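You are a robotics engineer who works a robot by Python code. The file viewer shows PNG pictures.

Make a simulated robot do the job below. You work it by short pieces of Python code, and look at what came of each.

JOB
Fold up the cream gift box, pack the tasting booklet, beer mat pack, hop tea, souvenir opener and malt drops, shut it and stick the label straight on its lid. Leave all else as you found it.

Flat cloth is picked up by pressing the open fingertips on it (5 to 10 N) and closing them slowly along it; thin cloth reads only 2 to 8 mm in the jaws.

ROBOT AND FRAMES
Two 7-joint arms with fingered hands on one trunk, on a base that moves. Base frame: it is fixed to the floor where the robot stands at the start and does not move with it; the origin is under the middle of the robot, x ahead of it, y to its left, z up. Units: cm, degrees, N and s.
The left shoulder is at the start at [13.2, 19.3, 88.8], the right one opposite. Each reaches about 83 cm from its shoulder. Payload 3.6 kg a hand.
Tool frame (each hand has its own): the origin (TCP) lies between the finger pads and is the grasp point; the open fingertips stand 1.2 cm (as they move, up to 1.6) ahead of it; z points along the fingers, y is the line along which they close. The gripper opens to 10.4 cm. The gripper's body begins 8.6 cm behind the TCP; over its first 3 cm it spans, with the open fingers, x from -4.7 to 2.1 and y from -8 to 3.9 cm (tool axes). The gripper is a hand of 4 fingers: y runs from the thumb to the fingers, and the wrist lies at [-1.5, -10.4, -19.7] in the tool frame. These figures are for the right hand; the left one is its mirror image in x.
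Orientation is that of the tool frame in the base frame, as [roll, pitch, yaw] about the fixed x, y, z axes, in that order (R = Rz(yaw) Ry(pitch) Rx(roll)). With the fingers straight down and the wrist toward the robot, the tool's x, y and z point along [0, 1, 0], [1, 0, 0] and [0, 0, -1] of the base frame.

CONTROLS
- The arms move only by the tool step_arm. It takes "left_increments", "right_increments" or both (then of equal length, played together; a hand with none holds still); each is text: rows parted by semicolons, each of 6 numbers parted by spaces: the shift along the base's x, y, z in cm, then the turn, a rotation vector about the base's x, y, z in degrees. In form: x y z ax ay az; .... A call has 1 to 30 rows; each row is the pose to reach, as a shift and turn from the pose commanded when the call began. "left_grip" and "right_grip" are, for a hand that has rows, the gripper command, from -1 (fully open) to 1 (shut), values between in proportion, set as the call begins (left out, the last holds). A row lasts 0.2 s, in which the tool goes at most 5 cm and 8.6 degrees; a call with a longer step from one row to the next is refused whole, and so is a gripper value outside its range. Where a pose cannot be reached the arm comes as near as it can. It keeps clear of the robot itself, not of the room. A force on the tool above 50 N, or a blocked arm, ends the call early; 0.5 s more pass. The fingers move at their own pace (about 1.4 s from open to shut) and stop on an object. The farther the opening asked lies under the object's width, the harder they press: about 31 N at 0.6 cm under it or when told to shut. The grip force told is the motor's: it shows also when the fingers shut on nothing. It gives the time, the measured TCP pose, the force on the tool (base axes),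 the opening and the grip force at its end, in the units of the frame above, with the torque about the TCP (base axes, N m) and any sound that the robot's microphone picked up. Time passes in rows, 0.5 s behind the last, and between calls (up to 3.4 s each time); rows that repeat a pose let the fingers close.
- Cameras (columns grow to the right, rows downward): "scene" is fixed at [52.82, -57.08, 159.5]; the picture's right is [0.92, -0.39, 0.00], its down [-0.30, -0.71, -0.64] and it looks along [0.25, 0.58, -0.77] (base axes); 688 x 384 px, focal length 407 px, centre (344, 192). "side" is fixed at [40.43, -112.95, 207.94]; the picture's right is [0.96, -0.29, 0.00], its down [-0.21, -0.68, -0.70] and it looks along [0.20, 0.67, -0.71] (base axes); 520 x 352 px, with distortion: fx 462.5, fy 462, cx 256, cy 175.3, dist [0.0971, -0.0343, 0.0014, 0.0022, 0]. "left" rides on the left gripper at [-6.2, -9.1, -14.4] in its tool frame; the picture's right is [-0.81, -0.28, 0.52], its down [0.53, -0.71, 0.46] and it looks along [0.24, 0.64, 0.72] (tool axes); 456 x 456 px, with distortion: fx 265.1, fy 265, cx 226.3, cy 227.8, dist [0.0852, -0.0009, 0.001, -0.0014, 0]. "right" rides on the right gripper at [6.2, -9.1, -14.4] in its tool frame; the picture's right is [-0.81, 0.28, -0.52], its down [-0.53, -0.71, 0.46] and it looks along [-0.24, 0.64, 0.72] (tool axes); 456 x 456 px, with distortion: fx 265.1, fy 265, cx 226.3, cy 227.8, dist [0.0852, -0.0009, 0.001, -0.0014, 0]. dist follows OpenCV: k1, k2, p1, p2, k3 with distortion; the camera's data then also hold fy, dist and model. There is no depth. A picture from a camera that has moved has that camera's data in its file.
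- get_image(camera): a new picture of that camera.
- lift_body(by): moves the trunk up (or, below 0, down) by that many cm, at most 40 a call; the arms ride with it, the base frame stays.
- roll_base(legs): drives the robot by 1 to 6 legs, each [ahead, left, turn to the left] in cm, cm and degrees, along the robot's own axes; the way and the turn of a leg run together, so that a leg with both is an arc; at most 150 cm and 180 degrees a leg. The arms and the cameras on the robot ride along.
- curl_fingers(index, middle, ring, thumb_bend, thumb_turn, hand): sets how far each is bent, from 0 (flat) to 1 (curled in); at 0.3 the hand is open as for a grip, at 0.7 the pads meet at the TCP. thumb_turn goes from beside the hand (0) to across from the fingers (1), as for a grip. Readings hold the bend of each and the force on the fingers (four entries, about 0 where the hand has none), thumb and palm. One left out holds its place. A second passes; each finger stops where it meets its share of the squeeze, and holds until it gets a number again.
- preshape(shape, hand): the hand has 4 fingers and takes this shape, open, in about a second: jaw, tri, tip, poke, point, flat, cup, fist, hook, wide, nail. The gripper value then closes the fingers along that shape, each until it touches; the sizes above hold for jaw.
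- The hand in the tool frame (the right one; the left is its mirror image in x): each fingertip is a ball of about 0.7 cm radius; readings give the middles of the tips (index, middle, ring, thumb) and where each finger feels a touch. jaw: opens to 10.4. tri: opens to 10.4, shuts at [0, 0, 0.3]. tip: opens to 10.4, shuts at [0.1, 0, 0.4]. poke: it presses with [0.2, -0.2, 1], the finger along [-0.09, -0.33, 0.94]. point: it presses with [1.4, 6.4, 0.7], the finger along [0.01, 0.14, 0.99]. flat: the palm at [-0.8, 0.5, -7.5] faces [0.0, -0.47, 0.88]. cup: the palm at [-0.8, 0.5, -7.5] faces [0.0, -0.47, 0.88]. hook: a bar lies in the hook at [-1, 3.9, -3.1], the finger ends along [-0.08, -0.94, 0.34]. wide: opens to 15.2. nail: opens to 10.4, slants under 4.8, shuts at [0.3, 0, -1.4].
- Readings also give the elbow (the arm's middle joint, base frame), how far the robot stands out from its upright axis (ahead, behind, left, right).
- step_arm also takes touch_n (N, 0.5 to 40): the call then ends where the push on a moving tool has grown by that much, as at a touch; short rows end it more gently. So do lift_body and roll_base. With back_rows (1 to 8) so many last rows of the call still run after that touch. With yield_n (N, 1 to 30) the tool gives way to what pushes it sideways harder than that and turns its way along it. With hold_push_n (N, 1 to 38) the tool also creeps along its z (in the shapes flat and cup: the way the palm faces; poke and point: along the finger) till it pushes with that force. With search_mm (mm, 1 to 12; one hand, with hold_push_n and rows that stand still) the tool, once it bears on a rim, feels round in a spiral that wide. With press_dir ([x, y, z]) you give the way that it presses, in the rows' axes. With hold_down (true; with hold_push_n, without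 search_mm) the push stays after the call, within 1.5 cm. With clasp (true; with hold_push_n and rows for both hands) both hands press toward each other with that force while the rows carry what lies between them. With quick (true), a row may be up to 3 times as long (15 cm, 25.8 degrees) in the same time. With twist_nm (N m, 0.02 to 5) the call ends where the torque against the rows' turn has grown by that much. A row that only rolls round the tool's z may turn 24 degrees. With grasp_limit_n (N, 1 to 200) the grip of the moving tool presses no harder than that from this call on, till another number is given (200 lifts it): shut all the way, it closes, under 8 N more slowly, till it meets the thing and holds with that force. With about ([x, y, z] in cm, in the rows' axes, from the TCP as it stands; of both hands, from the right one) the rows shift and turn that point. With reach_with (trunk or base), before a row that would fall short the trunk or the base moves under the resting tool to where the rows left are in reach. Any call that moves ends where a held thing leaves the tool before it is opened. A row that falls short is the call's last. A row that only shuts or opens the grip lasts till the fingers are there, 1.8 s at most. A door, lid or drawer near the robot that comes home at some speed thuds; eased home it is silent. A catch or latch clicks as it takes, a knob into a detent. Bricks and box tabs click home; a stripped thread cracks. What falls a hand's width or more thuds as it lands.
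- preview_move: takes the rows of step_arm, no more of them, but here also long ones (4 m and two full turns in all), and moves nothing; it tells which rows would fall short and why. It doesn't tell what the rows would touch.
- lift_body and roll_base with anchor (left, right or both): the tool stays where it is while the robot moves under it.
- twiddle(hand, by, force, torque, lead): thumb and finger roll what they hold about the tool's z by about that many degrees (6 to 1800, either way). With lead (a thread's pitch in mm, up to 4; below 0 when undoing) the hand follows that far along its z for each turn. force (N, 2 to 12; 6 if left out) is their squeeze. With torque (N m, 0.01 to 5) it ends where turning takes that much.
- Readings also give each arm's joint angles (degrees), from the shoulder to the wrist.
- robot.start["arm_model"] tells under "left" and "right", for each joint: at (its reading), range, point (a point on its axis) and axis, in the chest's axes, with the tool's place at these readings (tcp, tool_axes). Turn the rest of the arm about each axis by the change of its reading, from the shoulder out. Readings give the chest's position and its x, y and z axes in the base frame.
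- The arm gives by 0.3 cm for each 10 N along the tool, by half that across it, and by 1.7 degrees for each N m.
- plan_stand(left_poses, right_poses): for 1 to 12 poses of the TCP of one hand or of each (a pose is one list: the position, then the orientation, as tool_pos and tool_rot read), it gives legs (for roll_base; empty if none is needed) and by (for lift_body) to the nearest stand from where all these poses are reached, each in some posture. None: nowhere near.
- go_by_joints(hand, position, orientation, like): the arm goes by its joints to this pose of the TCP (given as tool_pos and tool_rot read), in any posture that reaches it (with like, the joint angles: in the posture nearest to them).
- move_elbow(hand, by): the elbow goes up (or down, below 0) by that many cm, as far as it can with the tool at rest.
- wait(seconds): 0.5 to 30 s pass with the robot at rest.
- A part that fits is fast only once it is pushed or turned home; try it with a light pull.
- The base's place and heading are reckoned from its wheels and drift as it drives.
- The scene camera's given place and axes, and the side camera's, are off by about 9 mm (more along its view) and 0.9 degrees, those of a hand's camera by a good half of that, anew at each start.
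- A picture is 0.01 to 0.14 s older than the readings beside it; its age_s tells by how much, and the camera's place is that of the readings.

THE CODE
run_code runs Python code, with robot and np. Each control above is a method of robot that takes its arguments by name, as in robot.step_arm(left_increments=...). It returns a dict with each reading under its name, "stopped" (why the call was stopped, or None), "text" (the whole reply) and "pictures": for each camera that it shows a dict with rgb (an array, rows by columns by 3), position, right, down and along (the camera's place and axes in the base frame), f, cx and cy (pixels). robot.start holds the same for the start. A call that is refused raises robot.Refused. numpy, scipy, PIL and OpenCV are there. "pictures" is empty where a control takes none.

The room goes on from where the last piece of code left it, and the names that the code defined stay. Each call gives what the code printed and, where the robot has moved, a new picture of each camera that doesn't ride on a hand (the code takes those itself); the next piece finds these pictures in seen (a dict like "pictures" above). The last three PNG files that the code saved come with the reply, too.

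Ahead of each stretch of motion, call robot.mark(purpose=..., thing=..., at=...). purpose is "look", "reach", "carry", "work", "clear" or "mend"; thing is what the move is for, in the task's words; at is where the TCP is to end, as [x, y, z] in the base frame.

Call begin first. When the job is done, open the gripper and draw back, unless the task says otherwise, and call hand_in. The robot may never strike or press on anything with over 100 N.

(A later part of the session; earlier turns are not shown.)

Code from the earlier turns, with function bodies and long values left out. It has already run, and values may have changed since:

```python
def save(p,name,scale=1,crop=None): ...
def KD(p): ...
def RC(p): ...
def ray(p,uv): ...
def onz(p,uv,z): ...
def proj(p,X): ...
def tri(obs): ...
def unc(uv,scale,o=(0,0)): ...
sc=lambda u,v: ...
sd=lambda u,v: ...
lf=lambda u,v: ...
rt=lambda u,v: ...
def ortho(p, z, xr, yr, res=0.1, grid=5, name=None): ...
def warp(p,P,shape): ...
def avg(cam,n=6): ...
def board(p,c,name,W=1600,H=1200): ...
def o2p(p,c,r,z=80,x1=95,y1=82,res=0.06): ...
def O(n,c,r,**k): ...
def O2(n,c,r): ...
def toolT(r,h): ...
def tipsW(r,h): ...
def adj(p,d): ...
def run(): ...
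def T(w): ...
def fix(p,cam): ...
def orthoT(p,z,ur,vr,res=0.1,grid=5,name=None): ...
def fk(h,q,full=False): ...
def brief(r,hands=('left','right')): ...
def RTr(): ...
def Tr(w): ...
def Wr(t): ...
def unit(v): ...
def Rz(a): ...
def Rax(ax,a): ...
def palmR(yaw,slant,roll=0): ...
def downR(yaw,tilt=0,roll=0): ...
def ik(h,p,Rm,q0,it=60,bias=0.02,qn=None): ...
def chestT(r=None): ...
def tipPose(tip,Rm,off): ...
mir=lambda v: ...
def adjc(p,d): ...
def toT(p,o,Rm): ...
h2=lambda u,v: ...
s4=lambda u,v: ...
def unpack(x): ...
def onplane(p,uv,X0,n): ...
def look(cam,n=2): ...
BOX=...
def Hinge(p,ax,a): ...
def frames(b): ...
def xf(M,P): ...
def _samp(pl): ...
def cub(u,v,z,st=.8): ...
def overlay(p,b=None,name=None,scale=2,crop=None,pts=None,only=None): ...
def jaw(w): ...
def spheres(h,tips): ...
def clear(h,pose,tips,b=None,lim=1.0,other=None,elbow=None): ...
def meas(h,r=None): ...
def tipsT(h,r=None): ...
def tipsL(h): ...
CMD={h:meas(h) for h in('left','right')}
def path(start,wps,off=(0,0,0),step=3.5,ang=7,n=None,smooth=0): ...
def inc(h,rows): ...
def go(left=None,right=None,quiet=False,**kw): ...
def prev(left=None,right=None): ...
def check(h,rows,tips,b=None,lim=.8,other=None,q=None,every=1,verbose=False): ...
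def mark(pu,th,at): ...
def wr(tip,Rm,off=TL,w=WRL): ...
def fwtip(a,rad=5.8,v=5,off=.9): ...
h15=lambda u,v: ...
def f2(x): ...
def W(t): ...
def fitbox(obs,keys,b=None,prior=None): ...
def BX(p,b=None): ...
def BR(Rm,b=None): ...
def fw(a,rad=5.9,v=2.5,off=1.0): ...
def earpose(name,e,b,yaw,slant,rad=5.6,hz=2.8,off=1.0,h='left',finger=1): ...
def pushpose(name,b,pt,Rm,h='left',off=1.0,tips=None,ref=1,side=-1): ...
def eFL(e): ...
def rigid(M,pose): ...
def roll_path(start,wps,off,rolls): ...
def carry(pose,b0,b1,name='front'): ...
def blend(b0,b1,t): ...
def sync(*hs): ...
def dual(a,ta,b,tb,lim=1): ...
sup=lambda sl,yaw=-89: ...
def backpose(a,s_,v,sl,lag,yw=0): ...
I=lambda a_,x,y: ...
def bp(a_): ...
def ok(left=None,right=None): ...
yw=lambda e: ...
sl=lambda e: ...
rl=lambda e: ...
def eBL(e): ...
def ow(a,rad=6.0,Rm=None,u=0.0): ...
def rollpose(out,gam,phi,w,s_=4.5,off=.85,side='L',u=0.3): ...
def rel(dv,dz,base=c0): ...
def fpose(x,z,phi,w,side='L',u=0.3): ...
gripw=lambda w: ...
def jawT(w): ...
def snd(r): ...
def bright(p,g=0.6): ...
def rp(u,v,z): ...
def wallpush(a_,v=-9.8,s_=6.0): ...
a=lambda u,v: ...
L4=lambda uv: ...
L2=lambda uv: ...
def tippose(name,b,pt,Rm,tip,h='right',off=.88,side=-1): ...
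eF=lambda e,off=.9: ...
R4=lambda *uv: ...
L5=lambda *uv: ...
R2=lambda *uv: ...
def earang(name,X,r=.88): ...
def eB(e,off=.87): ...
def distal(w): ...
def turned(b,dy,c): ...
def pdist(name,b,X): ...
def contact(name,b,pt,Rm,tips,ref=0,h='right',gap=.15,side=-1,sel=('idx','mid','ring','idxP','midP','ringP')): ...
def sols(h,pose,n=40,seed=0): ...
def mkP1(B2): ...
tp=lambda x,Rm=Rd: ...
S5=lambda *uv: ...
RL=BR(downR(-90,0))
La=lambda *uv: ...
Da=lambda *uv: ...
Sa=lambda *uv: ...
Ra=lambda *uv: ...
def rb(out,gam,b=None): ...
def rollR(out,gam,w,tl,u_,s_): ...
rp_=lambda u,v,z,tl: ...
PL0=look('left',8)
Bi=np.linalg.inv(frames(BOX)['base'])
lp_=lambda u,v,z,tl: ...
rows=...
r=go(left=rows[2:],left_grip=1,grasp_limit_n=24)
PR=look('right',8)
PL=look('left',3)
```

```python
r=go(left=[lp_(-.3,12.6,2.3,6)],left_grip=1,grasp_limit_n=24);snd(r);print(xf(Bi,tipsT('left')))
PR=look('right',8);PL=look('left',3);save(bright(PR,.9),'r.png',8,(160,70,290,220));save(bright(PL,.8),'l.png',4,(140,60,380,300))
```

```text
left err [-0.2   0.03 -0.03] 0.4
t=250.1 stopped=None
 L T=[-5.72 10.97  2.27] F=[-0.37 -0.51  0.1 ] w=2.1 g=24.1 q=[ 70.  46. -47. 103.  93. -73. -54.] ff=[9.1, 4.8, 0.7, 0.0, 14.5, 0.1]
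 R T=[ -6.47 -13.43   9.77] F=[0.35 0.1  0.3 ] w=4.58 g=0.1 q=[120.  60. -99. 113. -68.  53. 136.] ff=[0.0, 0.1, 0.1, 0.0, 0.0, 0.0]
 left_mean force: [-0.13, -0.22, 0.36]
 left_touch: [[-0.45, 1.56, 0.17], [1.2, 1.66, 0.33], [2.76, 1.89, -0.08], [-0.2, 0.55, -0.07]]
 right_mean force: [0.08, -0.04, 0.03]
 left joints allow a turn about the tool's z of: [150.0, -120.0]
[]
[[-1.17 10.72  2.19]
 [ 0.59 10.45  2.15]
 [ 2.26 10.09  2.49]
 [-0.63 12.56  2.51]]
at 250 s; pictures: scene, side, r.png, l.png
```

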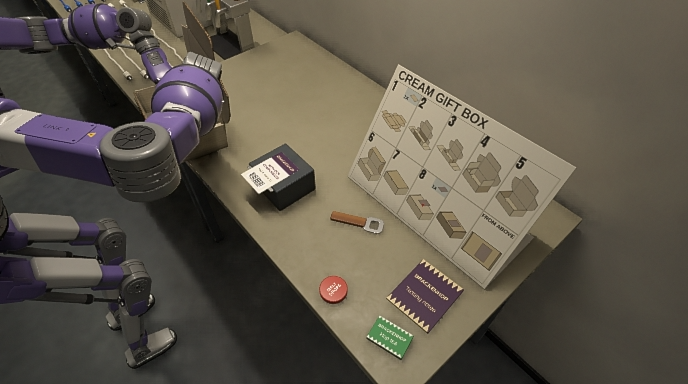

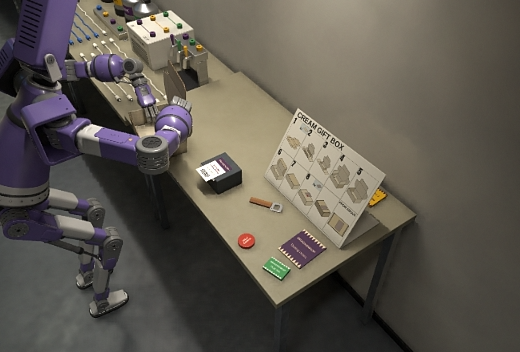

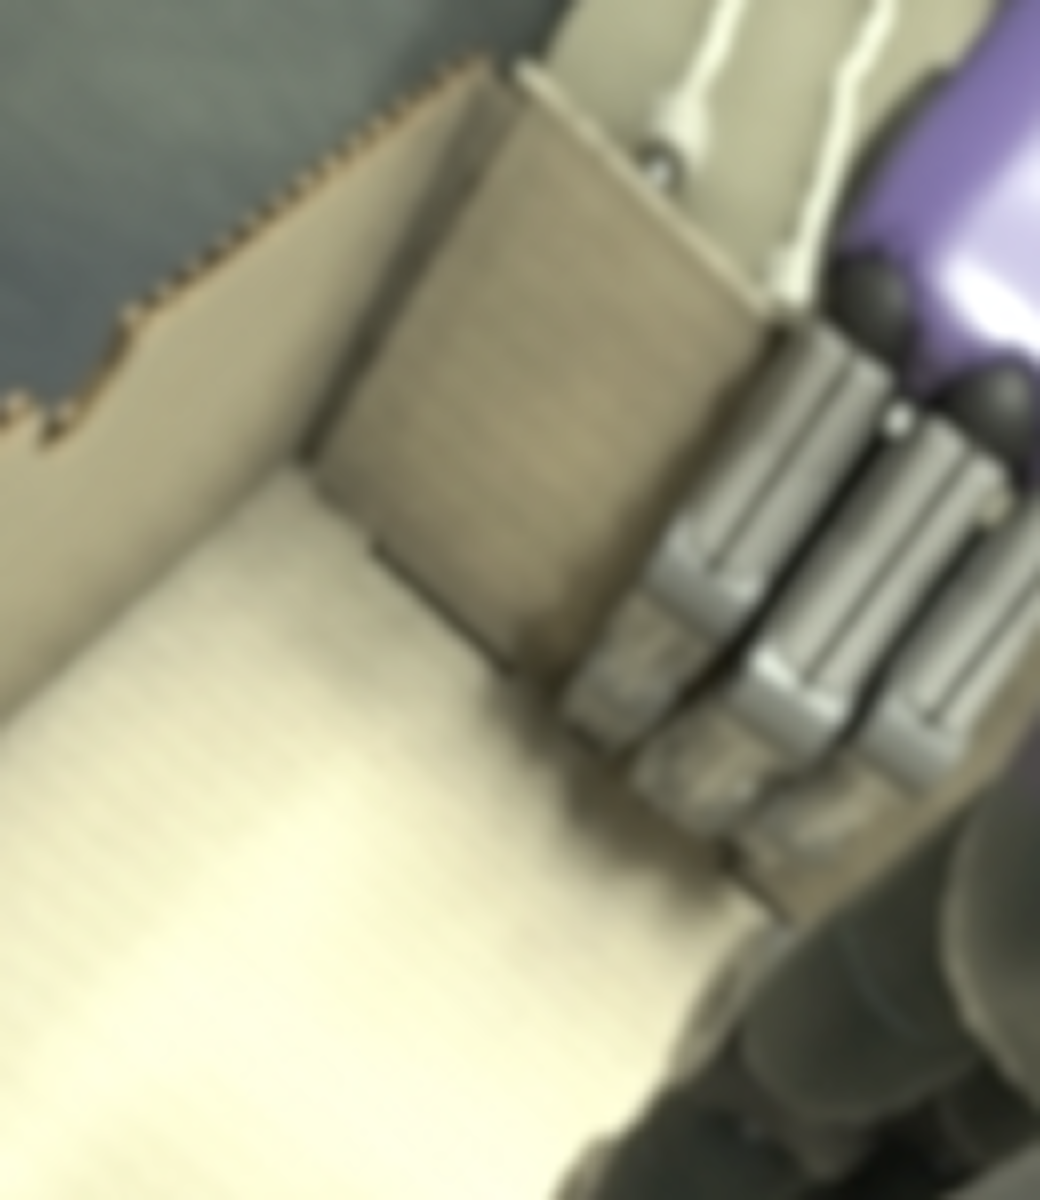

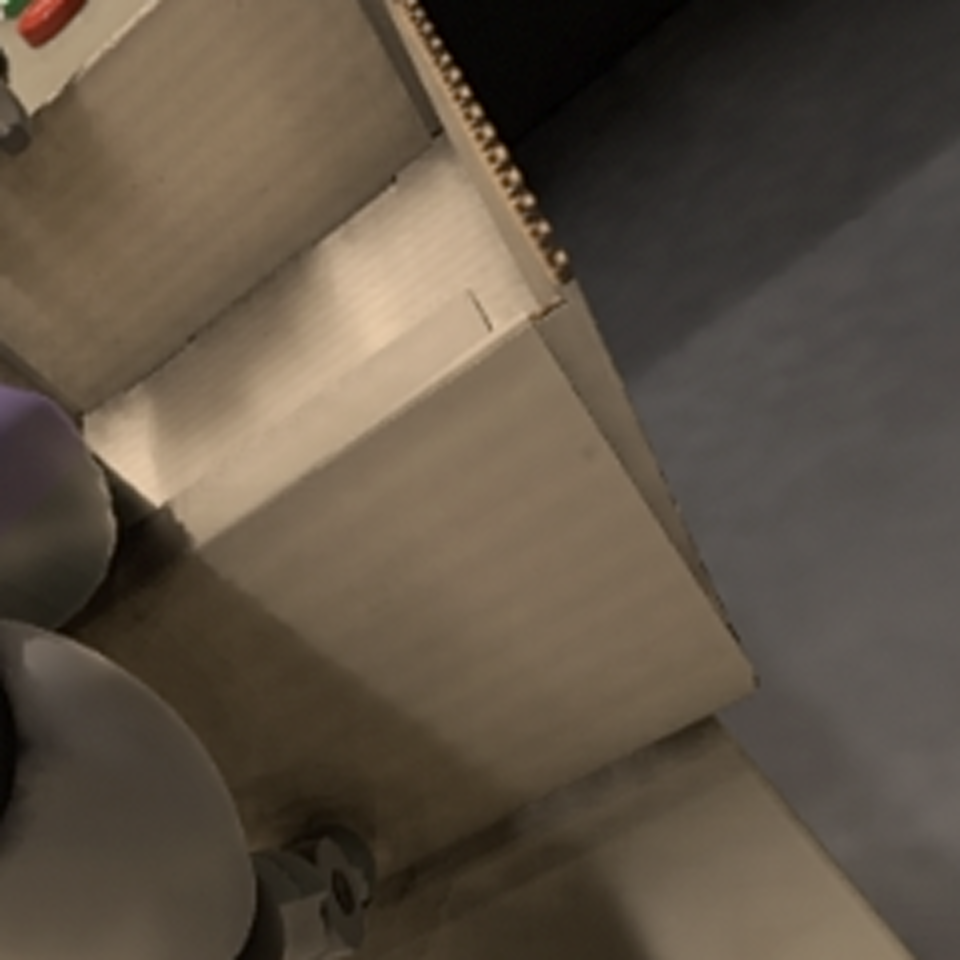

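```python
rows=[lp_(-.3,12.6,2.2,5),lp_(-.3,12.6,2.0,3),lp_(-.3,12.6,1.8,1),lp_(-.3,12.6,1.55,0),lp_(-.3,12.6,1.4,-1),lp_(-.3,12.6,1.35,-1)]
r=go(left=rows,left_grip=1,grasp_limit_n=9);snd(r);print(xf(Bi,tipsT('left')))
PR=look('right',8);PL=look('left',3);PS=look('scene',3);save(bright(PR,.9),'r.png',8,(160,70,290,220));save(bright(PL,.8),'l.png',4,(140,60,380,300));save(PR,'r2.png',2)
```

```text
left err [-0.18 -0.14  0.24] 0.3
t=251.7 stopped=None
 L T=[-5.7  10.81  1.59] F=[-0.45  0.56  4.5 ] w=1.79 g=9.1 q=[ 73.  44. -50. 104.  87. -76. -49.] ff=[1.6, 1.4, 0.6, 0.1, 4.3, 0.1]
 R T=[ -6.49 -13.42   9.77] F=[ 0.37  0.51 -0.5 ] w=4.58 g=0.0 q=[120.  60. -99. 113. -68.  53. 136.] ff=[0.1, 0.0, 0.1, 0.0, 0.0, 0.0]
 left_touch: [[-0.44, 1.18, 0.27], [1.03, 1.24, 0.27], [2.84, 1.32, 0.0], [-0.12, 0.24, 0.11]]
 left joints allow a turn about the tool's z of: [150.0, -120.0]
[]
[[-1.01 10.63  1.23]
 [ 0.62 10.56  1.36]
 [ 2.31 10.43  1.52]
 [-0.47 12.78  1.44]]
at 252 s; pictures: scene, side, r.png, l.png, r2.png
```

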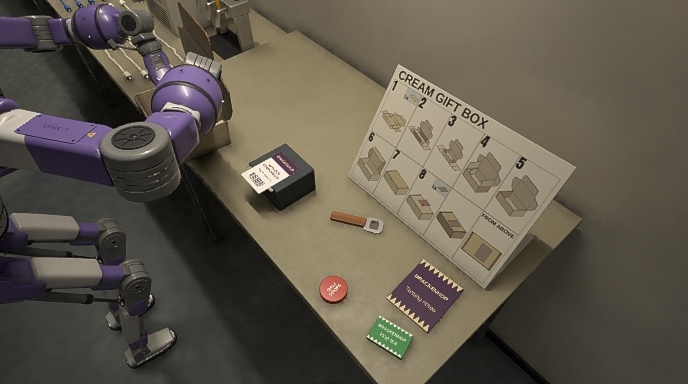

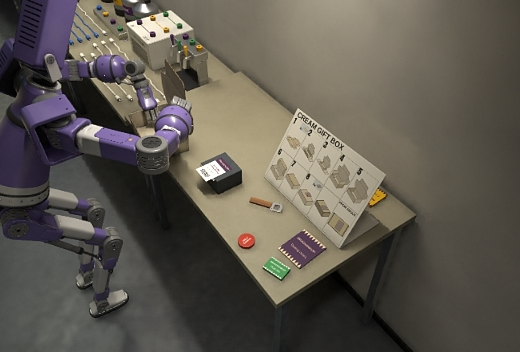

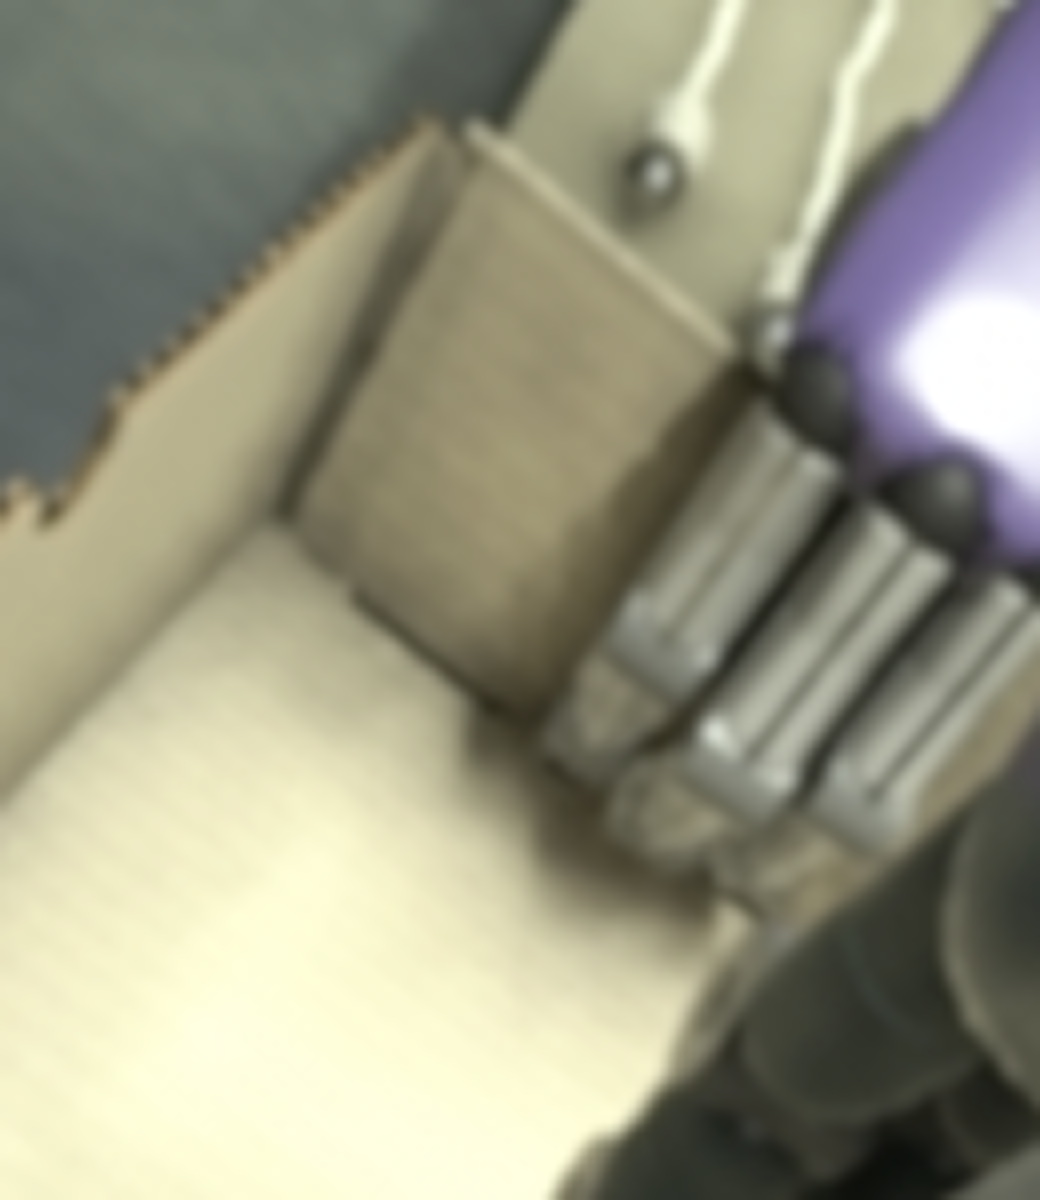

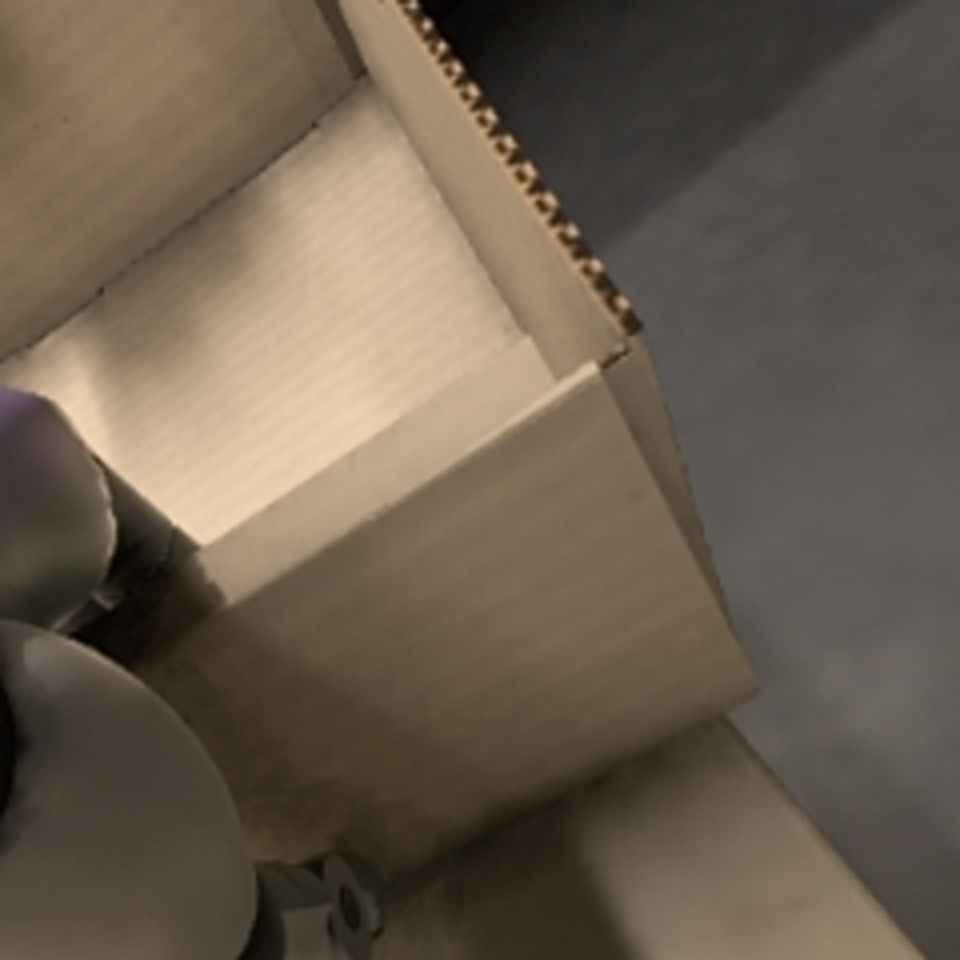

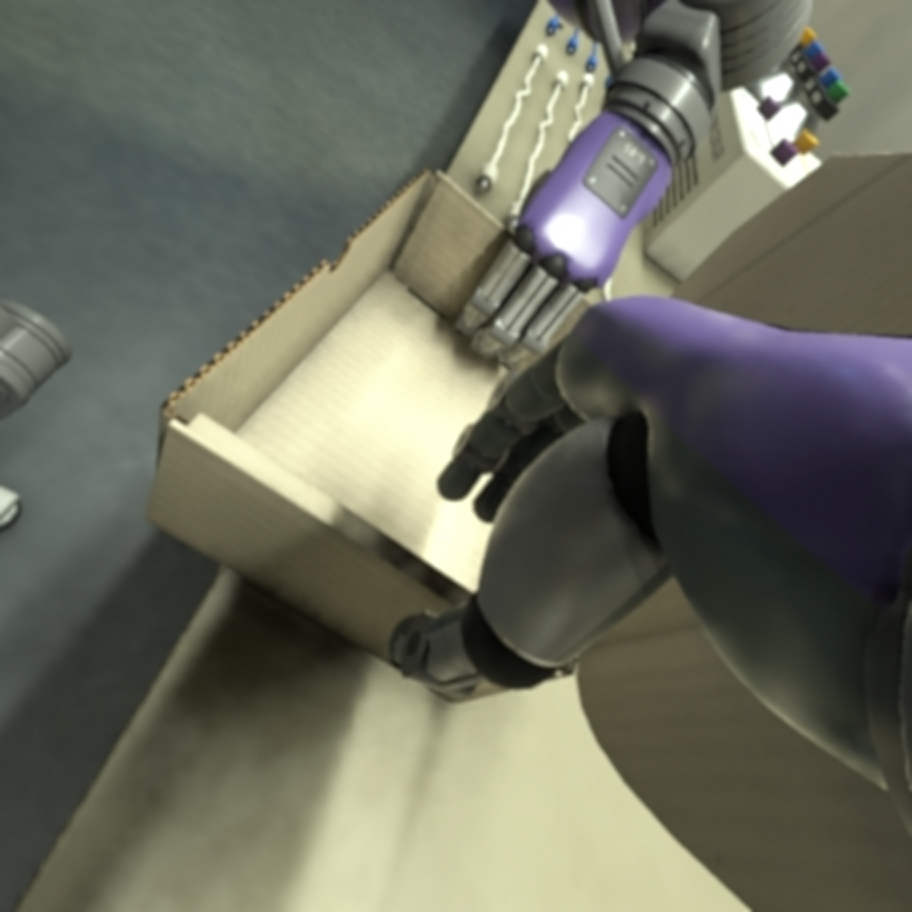

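```python
R2=lambda *uv:np.array(unc(uv,2));La=lambda *uv:np.array(unc(uv,4,(140,60)))
obs=[(PR,'outR',(-8.1,-12.05),R2(150,517)),(PR,'outR',(-8.1,-19.8),R2(170,423)),(PR,'front',(-15.7,-11.8),R2(165,408)),(PR,'front',(-15.7,11.8),R2(427,171)),(PR,'outL',(-8.1,19.8),R2(438,172)),(PR,'outR',(8.1,-12.05),R2(452,700)),(PR,'outR',(8.1,-19.8),R2(576,672)),
(PL,'outL',(-8.1,12.05),La(755,688)),(PL,'outL',(-8.1,19.8),La(597,368)),(PL,'front',(-15.7,11.8),La(636,325))]
b=fitbox(obs,['u','v','yaw','front'],dict(BOX,outL=90,s1L=78,s2L=102));BOX.update(b);Bi=np.linalg.inv(frames(BOX)['base'])
overlay(PR,BOX,'r.png',2)
B3=dict(BOX,u=-2.5,v=-1.3,yaw=0.)
w=3.7;T_=jawT(w);oth=(meas('left'),tipsL('left'))
def fp(b,u,v,z,yaw,tl):
    Rm=BR(downR(yaw,tl),b);return (BX([u,v,z],b)-Rm@T_[3],Rm)
sync('right');p0,R0=CMD['right']
pre=path(CMD['right'],[fp(BOX,-5,-11,10.2,65,2),fp(BOX,-10.2,-8.5,10,45,4),fp(BOX,-10.2,-8,5,42,4)],step=3,smooth=1)
q=check('right',pre,T_,BOX,1,oth,verbose=True)
```

```text
{'u': -6.4, 'v': -1.6, 'yaw': -7.7, 'front': 85.9} res [ 0.  -0.7  3.4 -0.9 -0.1  0.4  3.8  0.2  3.6  0.9  2.7  3.6 -5.7  4.7  0.4 -2.1  0.1 -1.3  1.8  1.6]
    0 [ -7.6 -12.5  10. ] {}  [ 122.   63. -100.  119.  -75.   48.  148.]
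    1 [ -8.8 -11.7  10.1] {}  [ 123.   64. -102.  125.  -84.   45.  163.]
    2 [ -9.9 -10.8  10.3] {}  [  64.   50.  -32.  131. -105.   79.  172.]
    3 [-11.1  -9.9  10.5] {}  [  50.   26.  -11.  136. -121.  104.  171.]
    4 [-12.4  -9.1  10.5] {}  [  46.   16.   -7.  142. -132.  112.  172.]
    5 [-13.8  -8.2  10.5] {} IK 1.1 [  43.   10.   -7.  144. -140.  115.  172.]
    6 [-14.9  -7.5  10. ] {} IK 2.7 [  40.    5.   -8.  144. -148.  115.  172.]
    7 [-15.4  -7.    8.2] {'front': ('th', 0.7)} IK 2.8 [  38.    3.  -11.  144. -156.  115.  172.]
    8 [-15.4  -6.7   5.5] {'front': ('th', 0.9)} IK 2.2 [  31.    5.  -14.  144. -160.  107.  172.]
at 252 s; pictures: r.png
```

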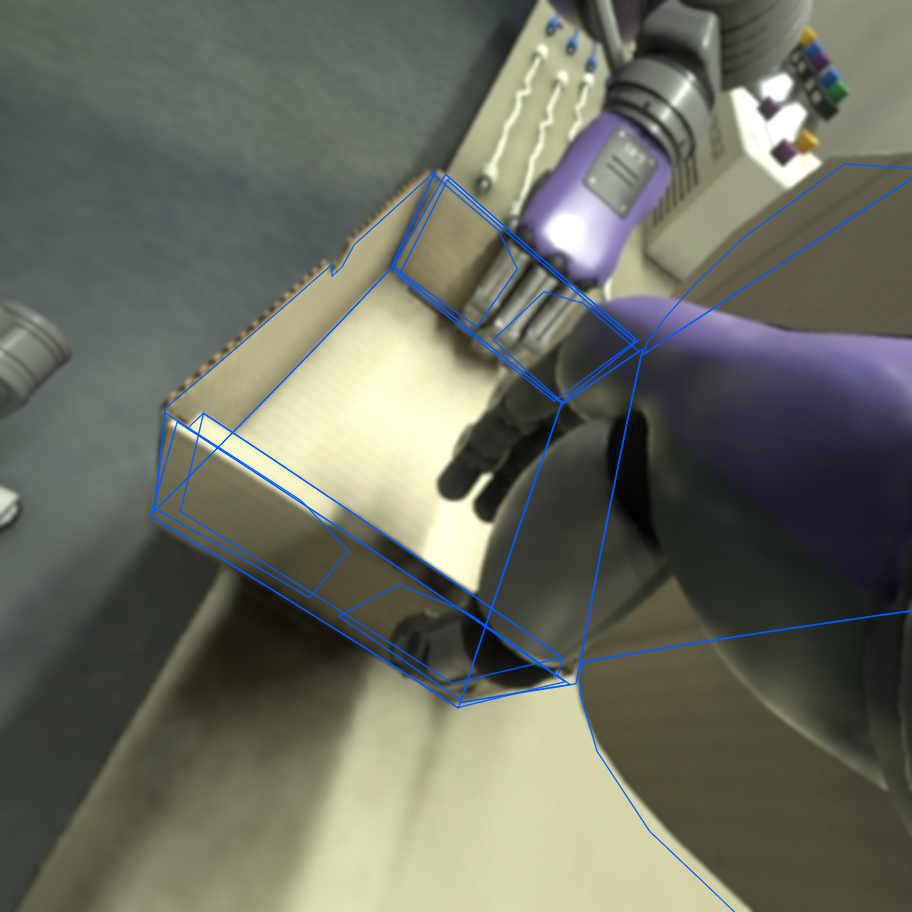

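```python
sync('right');Rr=BR(downR(90,0));print(xf(Bi,CMD['right'][0]))
t1=(BX([0,-11.7,9.6]),Rr)
mark('reach','right wall of the gift box',BX([0,-11.7,8.8]))
r=go(right=path(CMD['right'],[t1],n=3),right_grip=gripw(.35),quiet=True)
r=go(right=[(BX([0,-11.7,9.1]),Rr),(BX([0,-11.7,8.7]),Rr),(BX([0,-11.7,8.3]),Rr)],touch_n=4);print(xf(Bi,tipsT('right')))
```

```text
[[  1.49 -11.69   9.77]]
   right err [ 0.04 -0.07 -0.  ] 0.3
   right err [ 0.07 -0.11  0.16] 0.4
t=254.3 stopped=stopped in row 3 (right hand): the force on the tool changed by as much as was asked; the commanded pose now lies on the row's line, as far along as the tool got
 L T=[-5.72 10.8   1.62] F=[ 0.7  -0.12  0.7 ] w=1.72 g=9.2 q=[ 73.  44. -50. 104.  87. -76. -49.] ff=[0.9, 1.3, 0.8, 0.1, 3.3, 0.0]
 R T=[ -7.89 -13.34   8.46] F=[-0.16  0.16  0.5 ] w=0.38 g=0.1 q=[ 119.   63. -100.  118.  -74.   49.  143.] ff=[0.2, 0.2, 0.0, 0.0, 0.3, 0.0]
 left_touch: [[-0.59, 1.17, 0.25], [1.06, 1.32, 0.2], [2.88, 1.42, -0.01], [-0.16, 0.27, 0.1]]
 right_touch: [None, None, None, [0.06, -0.5, 0.9]]
 right joints allow a turn about the tool's z of: [10.0, -330.0]
 stopped in row 3 (right hand): the force on the tool changed by as much as was asked; the commanded pose now lies on the row's line, as far along as the tool got
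[[ -0.52 -10.86   8.08]
 [  1.23 -10.74   8.03]
 [  2.79 -10.77   8.43]
 [  0.09 -12.74   8.15]]
at 254 s; pictures: scene, side
```

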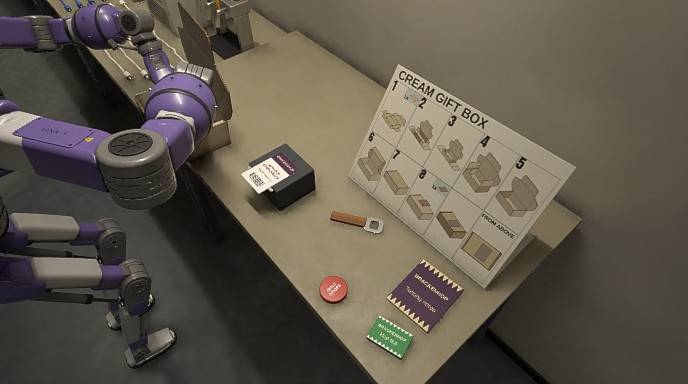

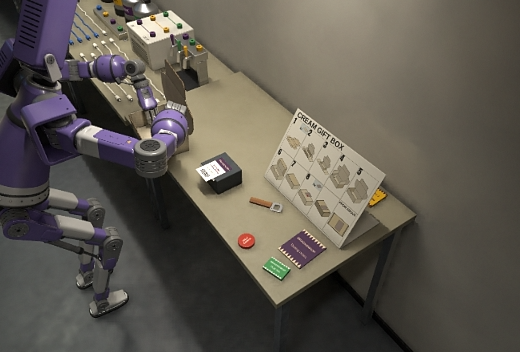

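```python
pr,Rr=CMD['right'];pl,Rl=meas('left');CMD['left']=(pl,Rl)
ts=[0,.08,.25,.45,.65,.83,.95,1]
rowsR=[carry((pr+[0,0,-.35],Rr),BOX,blend(BOX,B3,t),'base') for t in ts]
rowsL=[carry((pl,Rl),BOX,blend(BOX,B3,t),'base') for t in ts]
if ok(rowsL,rowsR):
    mark('carry','gift box, onto the table',rowsR[-1][0])
    r=go(rowsL,rowsR);snd(r)
    BOX.update(u=B3['u'],v=B3['v'],yaw=B3['yaw']);Bi=np.linalg.inv(frames(BOX)['base'])
    PR=look('right',4);PL=look('left',4);PS=look('scene',3);overlay(PR,BOX,'r.png',2);overlay(PL,BOX,'l.png',2)
```

```text
left err [ 0.11 -0.04 -0.13] 0.3
   right err [-0.08  0.06  0.21] 0.3
t=256.3 stopped=None
 L T=[-3.38 11.08  1.49] F=[-0.96  0.62  1.9 ] w=1.68 g=8.7 q=[ 73.  44. -49. 102.  84. -73. -44.] ff=[0.6, 1.1, 0.9, 0.0, 3.8, 0.0]
 R T=[ -2.5  -13.04   8.32] F=[-1.51 -0.78  4.4 ] w=0.57 g=4.9 q=[116.  53. -96. 100. -64.  56. 126.] ff=[1.3, 0.9, 2.0, 0.0, 6.2, 0.0]
 left_touch: [[-0.55, 1.14, 0.25], [1.1, 1.23, 0.21], [2.79, 1.42, 0.0], [-0.11, 0.29, 0.15]]
 right_touch: [[0.61, 0.28, 0.63], [-1.1, 0.23, 0.58], [-2.79, 0.25, 0.5], [0.12, -0.63, 0.73]]
 left joints allow a turn about the tool's z of: [150.0, -110.0]
 right joints allow a turn about the tool's z of: [30.0, -320.0]
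[]
at 256 s; pictures: scene, side, r.png, l.png
```

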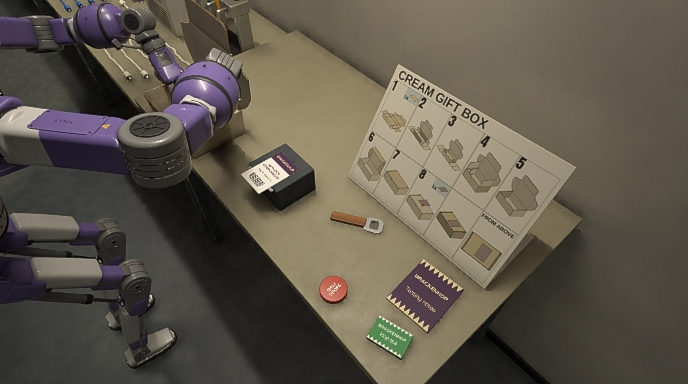

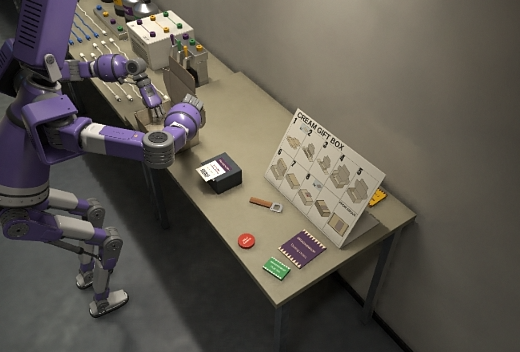

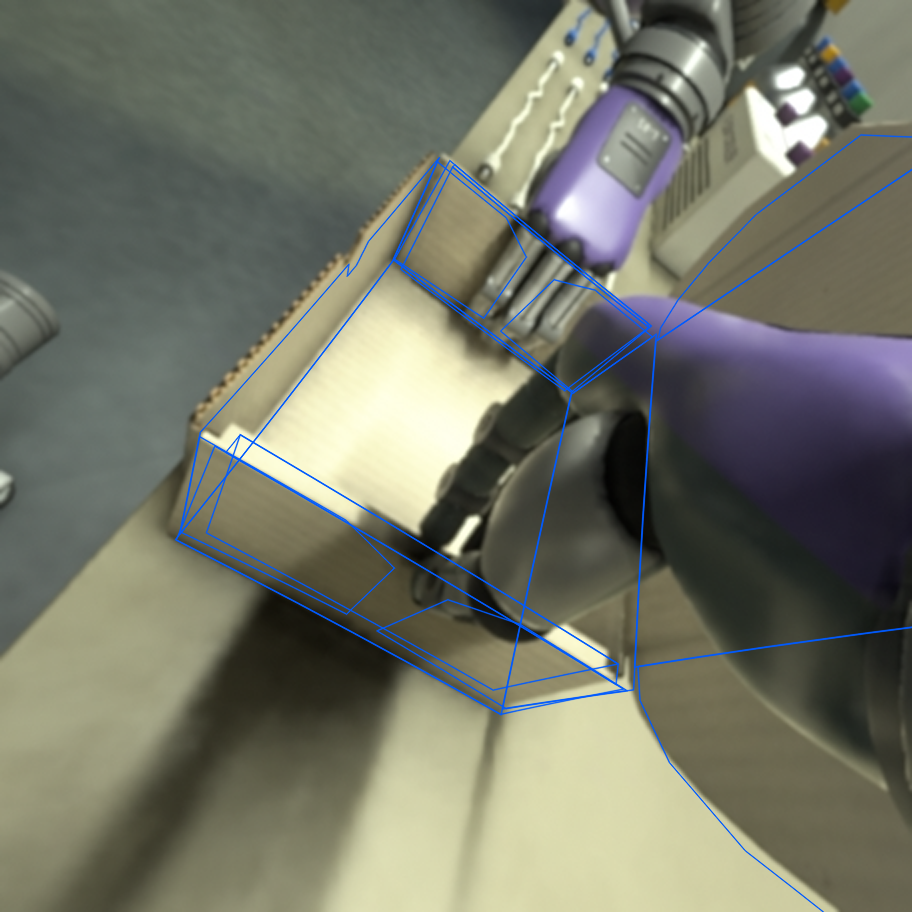

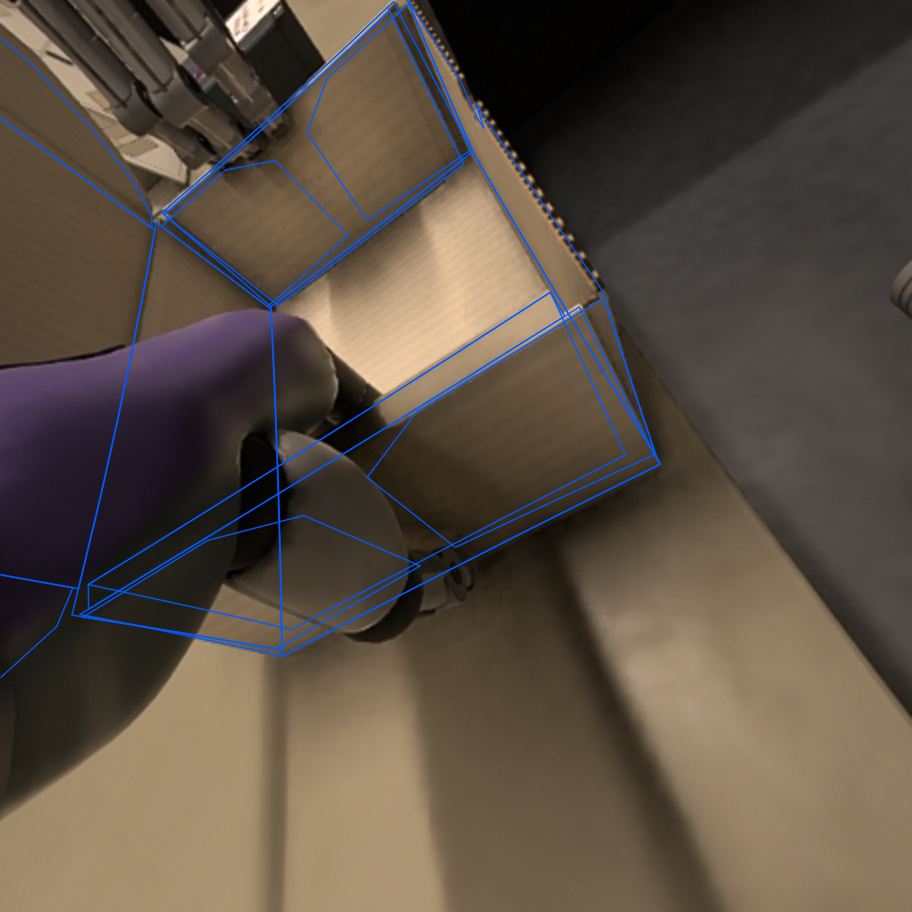

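```python
BOX.update(u=-2.7,v=-1.35,yaw=-.6);Bi=np.linalg.inv(frames(BOX)['base'])
print(xf(Bi,tipsT('left')));oth=(meas('left'),tipsL('left'));T_=jawT(.35)
def leanR(yaw,tilt,lean): return Rax([0,1,0],-lean)@downR(yaw,tilt)
for ln in(0,10,18):
  for uu in(-6.4,-7.0):
    Rr=BR(leanR(90,4,ln));P=(BX([uu,11.3,8.6])-Rr@T_[3],Rr)
    print(ln,uu,xf(Bi,P[0]+T_@Rr.T).round(1).tolist(),clear('right',P,T_,BOX,.3,oth),(P[0]+Rr@[-1.5,-10.4,-19.7]).round(0))
Rr=BR(leanR(90,4,10));P=(BX([-6.8,11.3,8.6])-Rr@T_[3],Rr);sync('right');p0,R0=meas('right')
rows=path(CMD['right'],[(p0+[-.2,.3,1.8],R0),(BX([-6,-2,11]),BR(leanR(90,3,4))),(P[0]+[-.8,-3,2.2],Rr),(P[0]+[0,0,.9],Rr)],step=3.3,smooth=0)
check('right',rows,T_,BOX,.6,oth);print(ok(right=rows))
```

```text
[[-1.2  10.56  1.14]
 [ 0.43 10.63  1.27]
 [ 2.12 10.67  1.46]
 [-0.84 12.75  1.34]]
0 -6.4 [[-7.0, 13.1, 8.6], [-5.3, 13.1, 8.6], [-3.7, 13.2, 9.0], [-6.4, 11.3, 8.6]] {'s1L': ('th', -0.0), 's2L': ('th', -0.0), 'other': ('ringP', 'palm', -1.1)} [-8. -1. 28.]
0 -7.0 [[-7.6, 13.1, 8.6], [-5.9, 13.1, 8.6], [-4.3, 13.2, 9.0], [-7.0, 11.3, 8.6]] {'s1L': ('th', -0.0), 's2L': ('th', -0.0), 'other': ('ringP', 'palm', -0.5)} [-8. -1. 28.]
10 -6.4 [[-7.0, 13.1, 8.5], [-5.3, 13.1, 8.8], [-3.8, 13.2, 9.5], [-6.4, 11.3, 8.6]] {'s1L': ('th', -0.0), 's2L': ('th', -0.0), 'other': ('ring', 'thP', -0.5)} [-11.  -1.  28.]
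10 -7.0 [[-7.6, 13.1, 8.5], [-5.9, 13.1, 8.8], [-4.4, 13.2, 9.5], [-7.0, 11.3, 8.6]] {'s1L': ('th', -0.0), 's2L': ('th', -0.0), 'other': ('ring', 'thP', 0.1)} [-12.  -1.  28.]
18 -6.4 [[-7.0, 13.1, 8.4], [-5.4, 13.1, 9.0], [-4.0, 13.2, 9.8], [-6.4, 11.3, 8.6]] {'s1L': ('th', -0.0), 's2L': ('th', -0.0), 'other': ('ring', 'thP', -0.1)} [-14.  -1.  27.]
18 -7.0 [[-7.6, 13.1, 8.4], [-6.0, 13.1, 9.0], [-4.6, 13.2, 9.8], [-7.0, 11.3, 8.6]] {'s1L': ('th', -0.0), 's2L': ('th', -0.0), 'other': ('ring', 'thP', 0.5)} [-14.  -1.  27.]
    6 [-9.9  5.2 11.1] {'other': ('ring', 'palm', 2.0)}  
    7 [-10.2   8.2  11.1] {'other': ('ring', 'palm', 1.2)}  
    8 [-9.4 11.   9.9] {'other': ('ring', 'thP', 0.1)}  [  89.   21.  -66.  116. -117.   70.  171.]
True
at 256 s; pictures: scene, side
```

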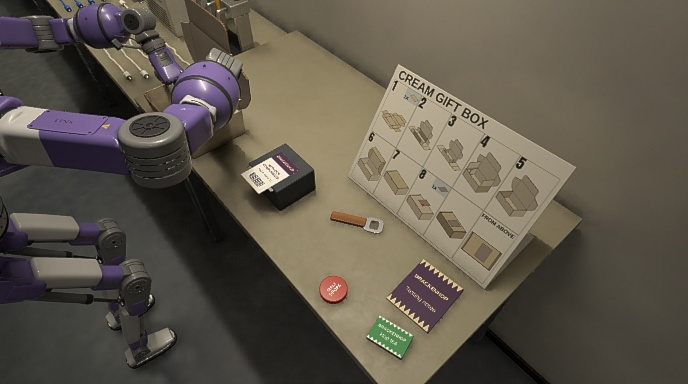

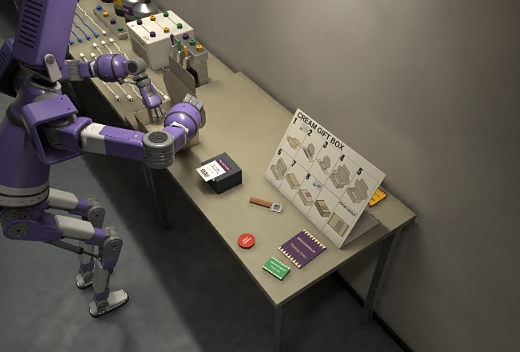

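```python
best=[]
for w_ in(.35,3.7):
  T_=jawT(w_)
  for yw_ in(35,50,65,80,95,110,125):
    for tl in(5,20,35):
      for ln in(0,15):
        for ref in(0,1):
            Rr=BR(leanR(yw_,tl,ln));P=(BX([-6.9 if ref==0 else -5.6,11.5,8.65])-Rr@T_[ref],Rr)
            c=clear('right',P,T_,BOX,3,oth);d=c.get('other',(0,0,5))[2]
            bad=min([v[1] for k,v in c.items() if k in('front','base','earFL','lid')]+[5]);sp=min([v[1] for k,v in c.items() if k in('s1L','s2L','outL')]+[5])
            wr=P[0]+Rr@[-1.5,-10.4,-19.7];ds=np.linalg.norm(wr-[-43,-19.3,34])
            if bad>.2 and sp>-.1 and ds>27:best.append((d,w_,yw_,tl,ln,ref,bad,round(ds),c.get('other')))
for x in sorted(best,key=lambda x:-x[0])[:25]:print(x)
```

```text
(1.6, 3.7, 35, 20, 15, 0, 0.6, 28, ('ring', 'palm', 1.6))
(1.6, 3.7, 35, 35, 0, 0, 0.6, 28, ('ring', 'palm', 1.6))
(1.3, 3.7, 35, 5, 15, 0, 0.6, 28, ('ring', 'palm', 1.3))
(1.1, 0.35, 125, 5, 15, 1, 0.6, 42, ('ring', 'palm', 1.1))
(1.1, 3.7, 35, 20, 0, 0, 0.6, 28, ('ring', 'palm', 1.1))
(1.1, 3.7, 35, 20, 15, 1, 0.4, 29, ('ring', 'palm', 1.1))
(1.0, 3.7, 35, 35, 0, 1, 0.5, 29, ('ring', 'palm', 1.0))
(1.0, 3.7, 125, 5, 15, 1, 0.6, 42, ('ring', 'palm', 1.0))
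(0.9, 0.35, 125, 20, 15, 1, 0.6, 44, ('ring', 'palm', 0.9))
(0.8, 0.35, 50, 20, 15, 0, 0.4, 28, ('ring', 'palm', 0.8))
(0.8, 3.7, 125, 20, 15, 1, 0.6, 45, ('ring', 'palm', 0.8))
(0.7, 0.35, 125, 5, 0, 1, 0.6, 47, ('ring', 'thP', 0.7))
(0.7, 0.35, 125, 35, 15, 1, 0.6, 47, ('ring', 'palm', 0.7))
(0.7, 3.7, 35, 5, 15, 1, 0.6, 30, ('ring', 'palm', 0.7))
(0.6, 3.7, 35, 20, 0, 1, 0.6, 29, ('ring', 'palm', 0.6))
(0.6, 3.7, 125, 5, 0, 1, 0.6, 47, ('ring', 'palm', 0.6))
(0.5, 0.35, 50, 5, 15, 0, 0.6, 30, ('ring', 'palm', 0.5))
(0.5, 0.35, 125, 5, 15, 0, 0.6, 43, ('ring', 'thP', 0.5))
(0.5, 0.35, 125, 20, 15, 0, 0.6, 45, ('ring', 'thP', 0.5))
(0.5, 0.35, 125, 35, 15, 0, 0.6, 48, ('ring', 'thP', 0.5))
(0.5, 3.7, 125, 5, 15, 0, 0.6, 43, ('ring', 'thP', 0.5))
(0.5, 3.7, 125, 20, 15, 0, 0.6, 45, ('ring', 'thP', 0.5))
(0.4, 0.35, 65, 35, 15, 0, 0.6, 31, ('ring', 'palm', 0.4))
(0.4, 0.35, 110, 5, 15, 0, 0.6, 39, ('ring', 'thP', 0.4))
(0.4, 0.35, 110, 20, 15, 0, 0.6, 41, ('ring', 'palm', 0.4))
at 256 s; pictures: none, as the robot has not moved
```

```python
T_=jawT(.35);Rr=BR(leanR(125,5,14));P=(BX([-5.7,11.6,8.65])-Rr@T_[1],Rr);print(xf(Bi,P[0]+T_@Rr.T))
p0,R0=meas('right');CMD['right']=(p0+[0,0,-.22],R0)
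rows=path(CMD['right'],[(p0+[-.2,.3,1.8],R0),(BX([-5.5,-2,11]),BR(leanR(108,3,6))),(P[0]+[-1,-3,2.0],Rr),(P[0]+[0,0,.7],Rr)],step=3.3,smooth=0)
check('right',rows,T_,BOX,.6,oth)
if ok(right=rows):
    mark('reach','left wall of the gift box',P[0])
    r=go(right=rows);print(xf(Bi,tipsT('right')))
    PL=look('left',4);overlay(PL,BOX,'l.png',4,(140,40,380,280),only=['outL','s1L'])
```

```text
[[-7.05 10.62  8.32]
 [-5.7  11.6   8.65]
 [-4.56 12.57  9.35]
 [-5.53  9.45  8.63]]
    6 [-9.7  6.1 10.8] {'other': ('ring', 'palm', 1.9)}  
    7 [-8.7  8.9  9.6] {'other': ('ring', 'palm', 0.8)}  [118.  22. -96. 102. -73.  54. 124.]
   right err [  5.53 -20.69   0.46] 34.2
t=257.2 stopped=stopped in row 3 (right hand): the held thing left the tool; the commanded pose is now the measured one
 L T=[-3.42 11.01  1.42] F=[ 0.29 -0.72 -0.6 ] w=1.68 g=9.0 q=[ 73.  44. -49. 102.  84. -73. -44.] ff=[1.1, 1.2, 1.0, 0.1, 2.8, 0.0]
 R T=[ -3.21 -11.75  10.05] F=[ 0.36 -0.53  0.3 ] w=0.46 g=0.0 q=[118.  53. -94. 103. -65.  58. 128.] ff=[0.0, 0.0, 0.0, 0.1, 0.0, 0.0]
 left_touch: [[-0.52, 1.15, 0.24], [1.11, 1.3, 0.2], [2.79, 1.4, -0.14], [0.0, 0.35, 0.1]]
 right joints allow a turn about the tool's z of: [20.0, -320.0]
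 stopped in row 3 (right hand): the held thing left the tool; the commanded pose is now the measured one
[[ -1.09  -9.59   9.68]
 [  0.68  -9.46   9.71]
 [  2.28  -9.39  10.14]
 [ -0.35 -11.4    9.79]]
at 257 s; pictures: scene, side, l.png
```

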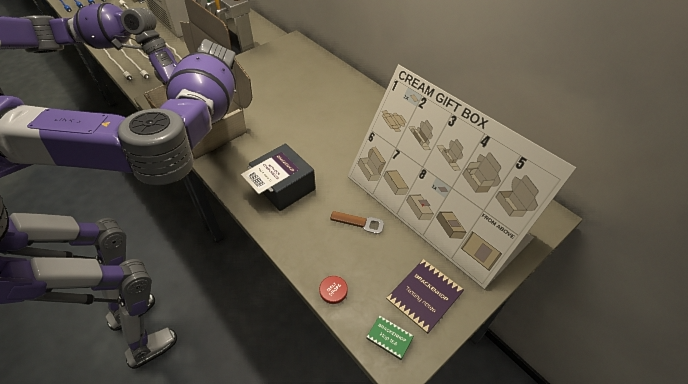

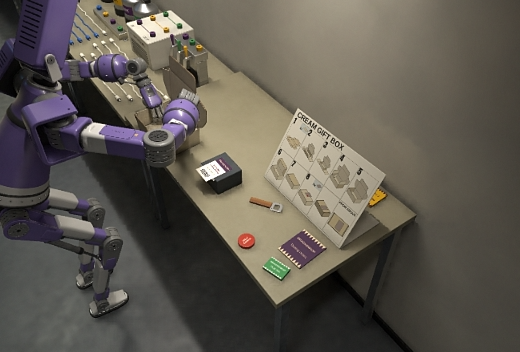

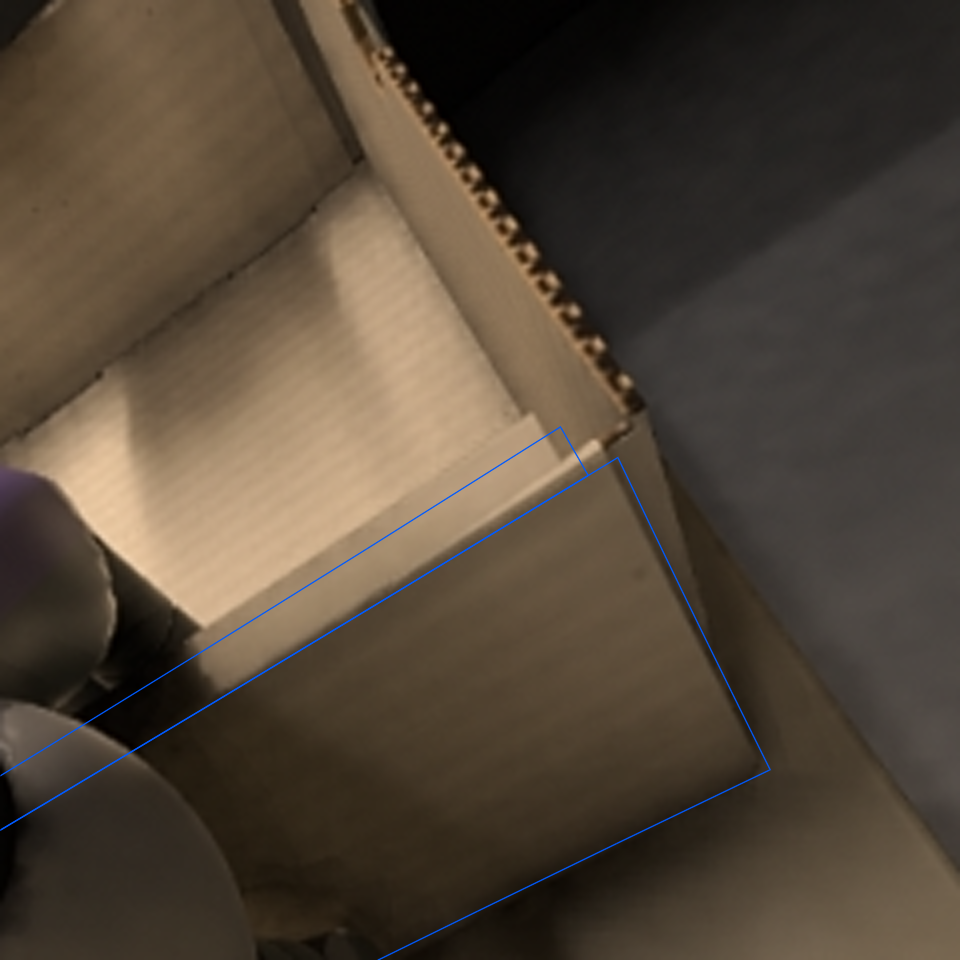

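```python
P=(BX([-5.7,11.5,8.65])-Rr@T_[1],Rr)
rows=path(CMD['right'],[(BX([-5.5,-2,11]),BR(leanR(108,3,6))),(P[0]+[-1,-3,2.0],Rr),(P[0]+[0,0,.6],Rr)],step=3.3,smooth=0)
r=go(right=rows);print(xf(Bi,tipsT('right')))
PL=look('left',4);overlay(PL,BOX,'l.png',4,(140,40,380,280),only=['outL','s1L'])
```

```text
right err [0.05 0.   0.1 ] 0.1
t=259.5 stopped=None
 L T=[-3.48 11.03  1.55] F=[-0.38 -0.2   1.8 ] w=1.52 g=8.3 q=[ 73.  44. -49. 102.  84. -73. -44.] ff=[1.1, 1.8, 0.7, 0.0, 3.7, 0.0]
 R T=[-8.69  8.84  9.59] F=[-0.1   0.03 -0.3 ] w=0.39 g=0.0 q=[117.  22. -95. 102. -74.  55. 124.] ff=[0.0, 0.0, 0.0, 0.0, 0.0, 0.1]
 left_touch: [[-0.57, 1.12, 0.46], [1.08, 1.34, 0.35], [2.73, 1.42, -0.1], [0.05, 0.25, 0.08]]
 right joints allow a turn about the tool's z of: [30.0, -360.0]
[[-7.04 10.47  9.06]
 [-5.64 11.53  9.41]
 [-4.44 12.4  10.13]
 [-5.48  9.34  9.39]]
at 260 s; pictures: scene, side, l.png
```

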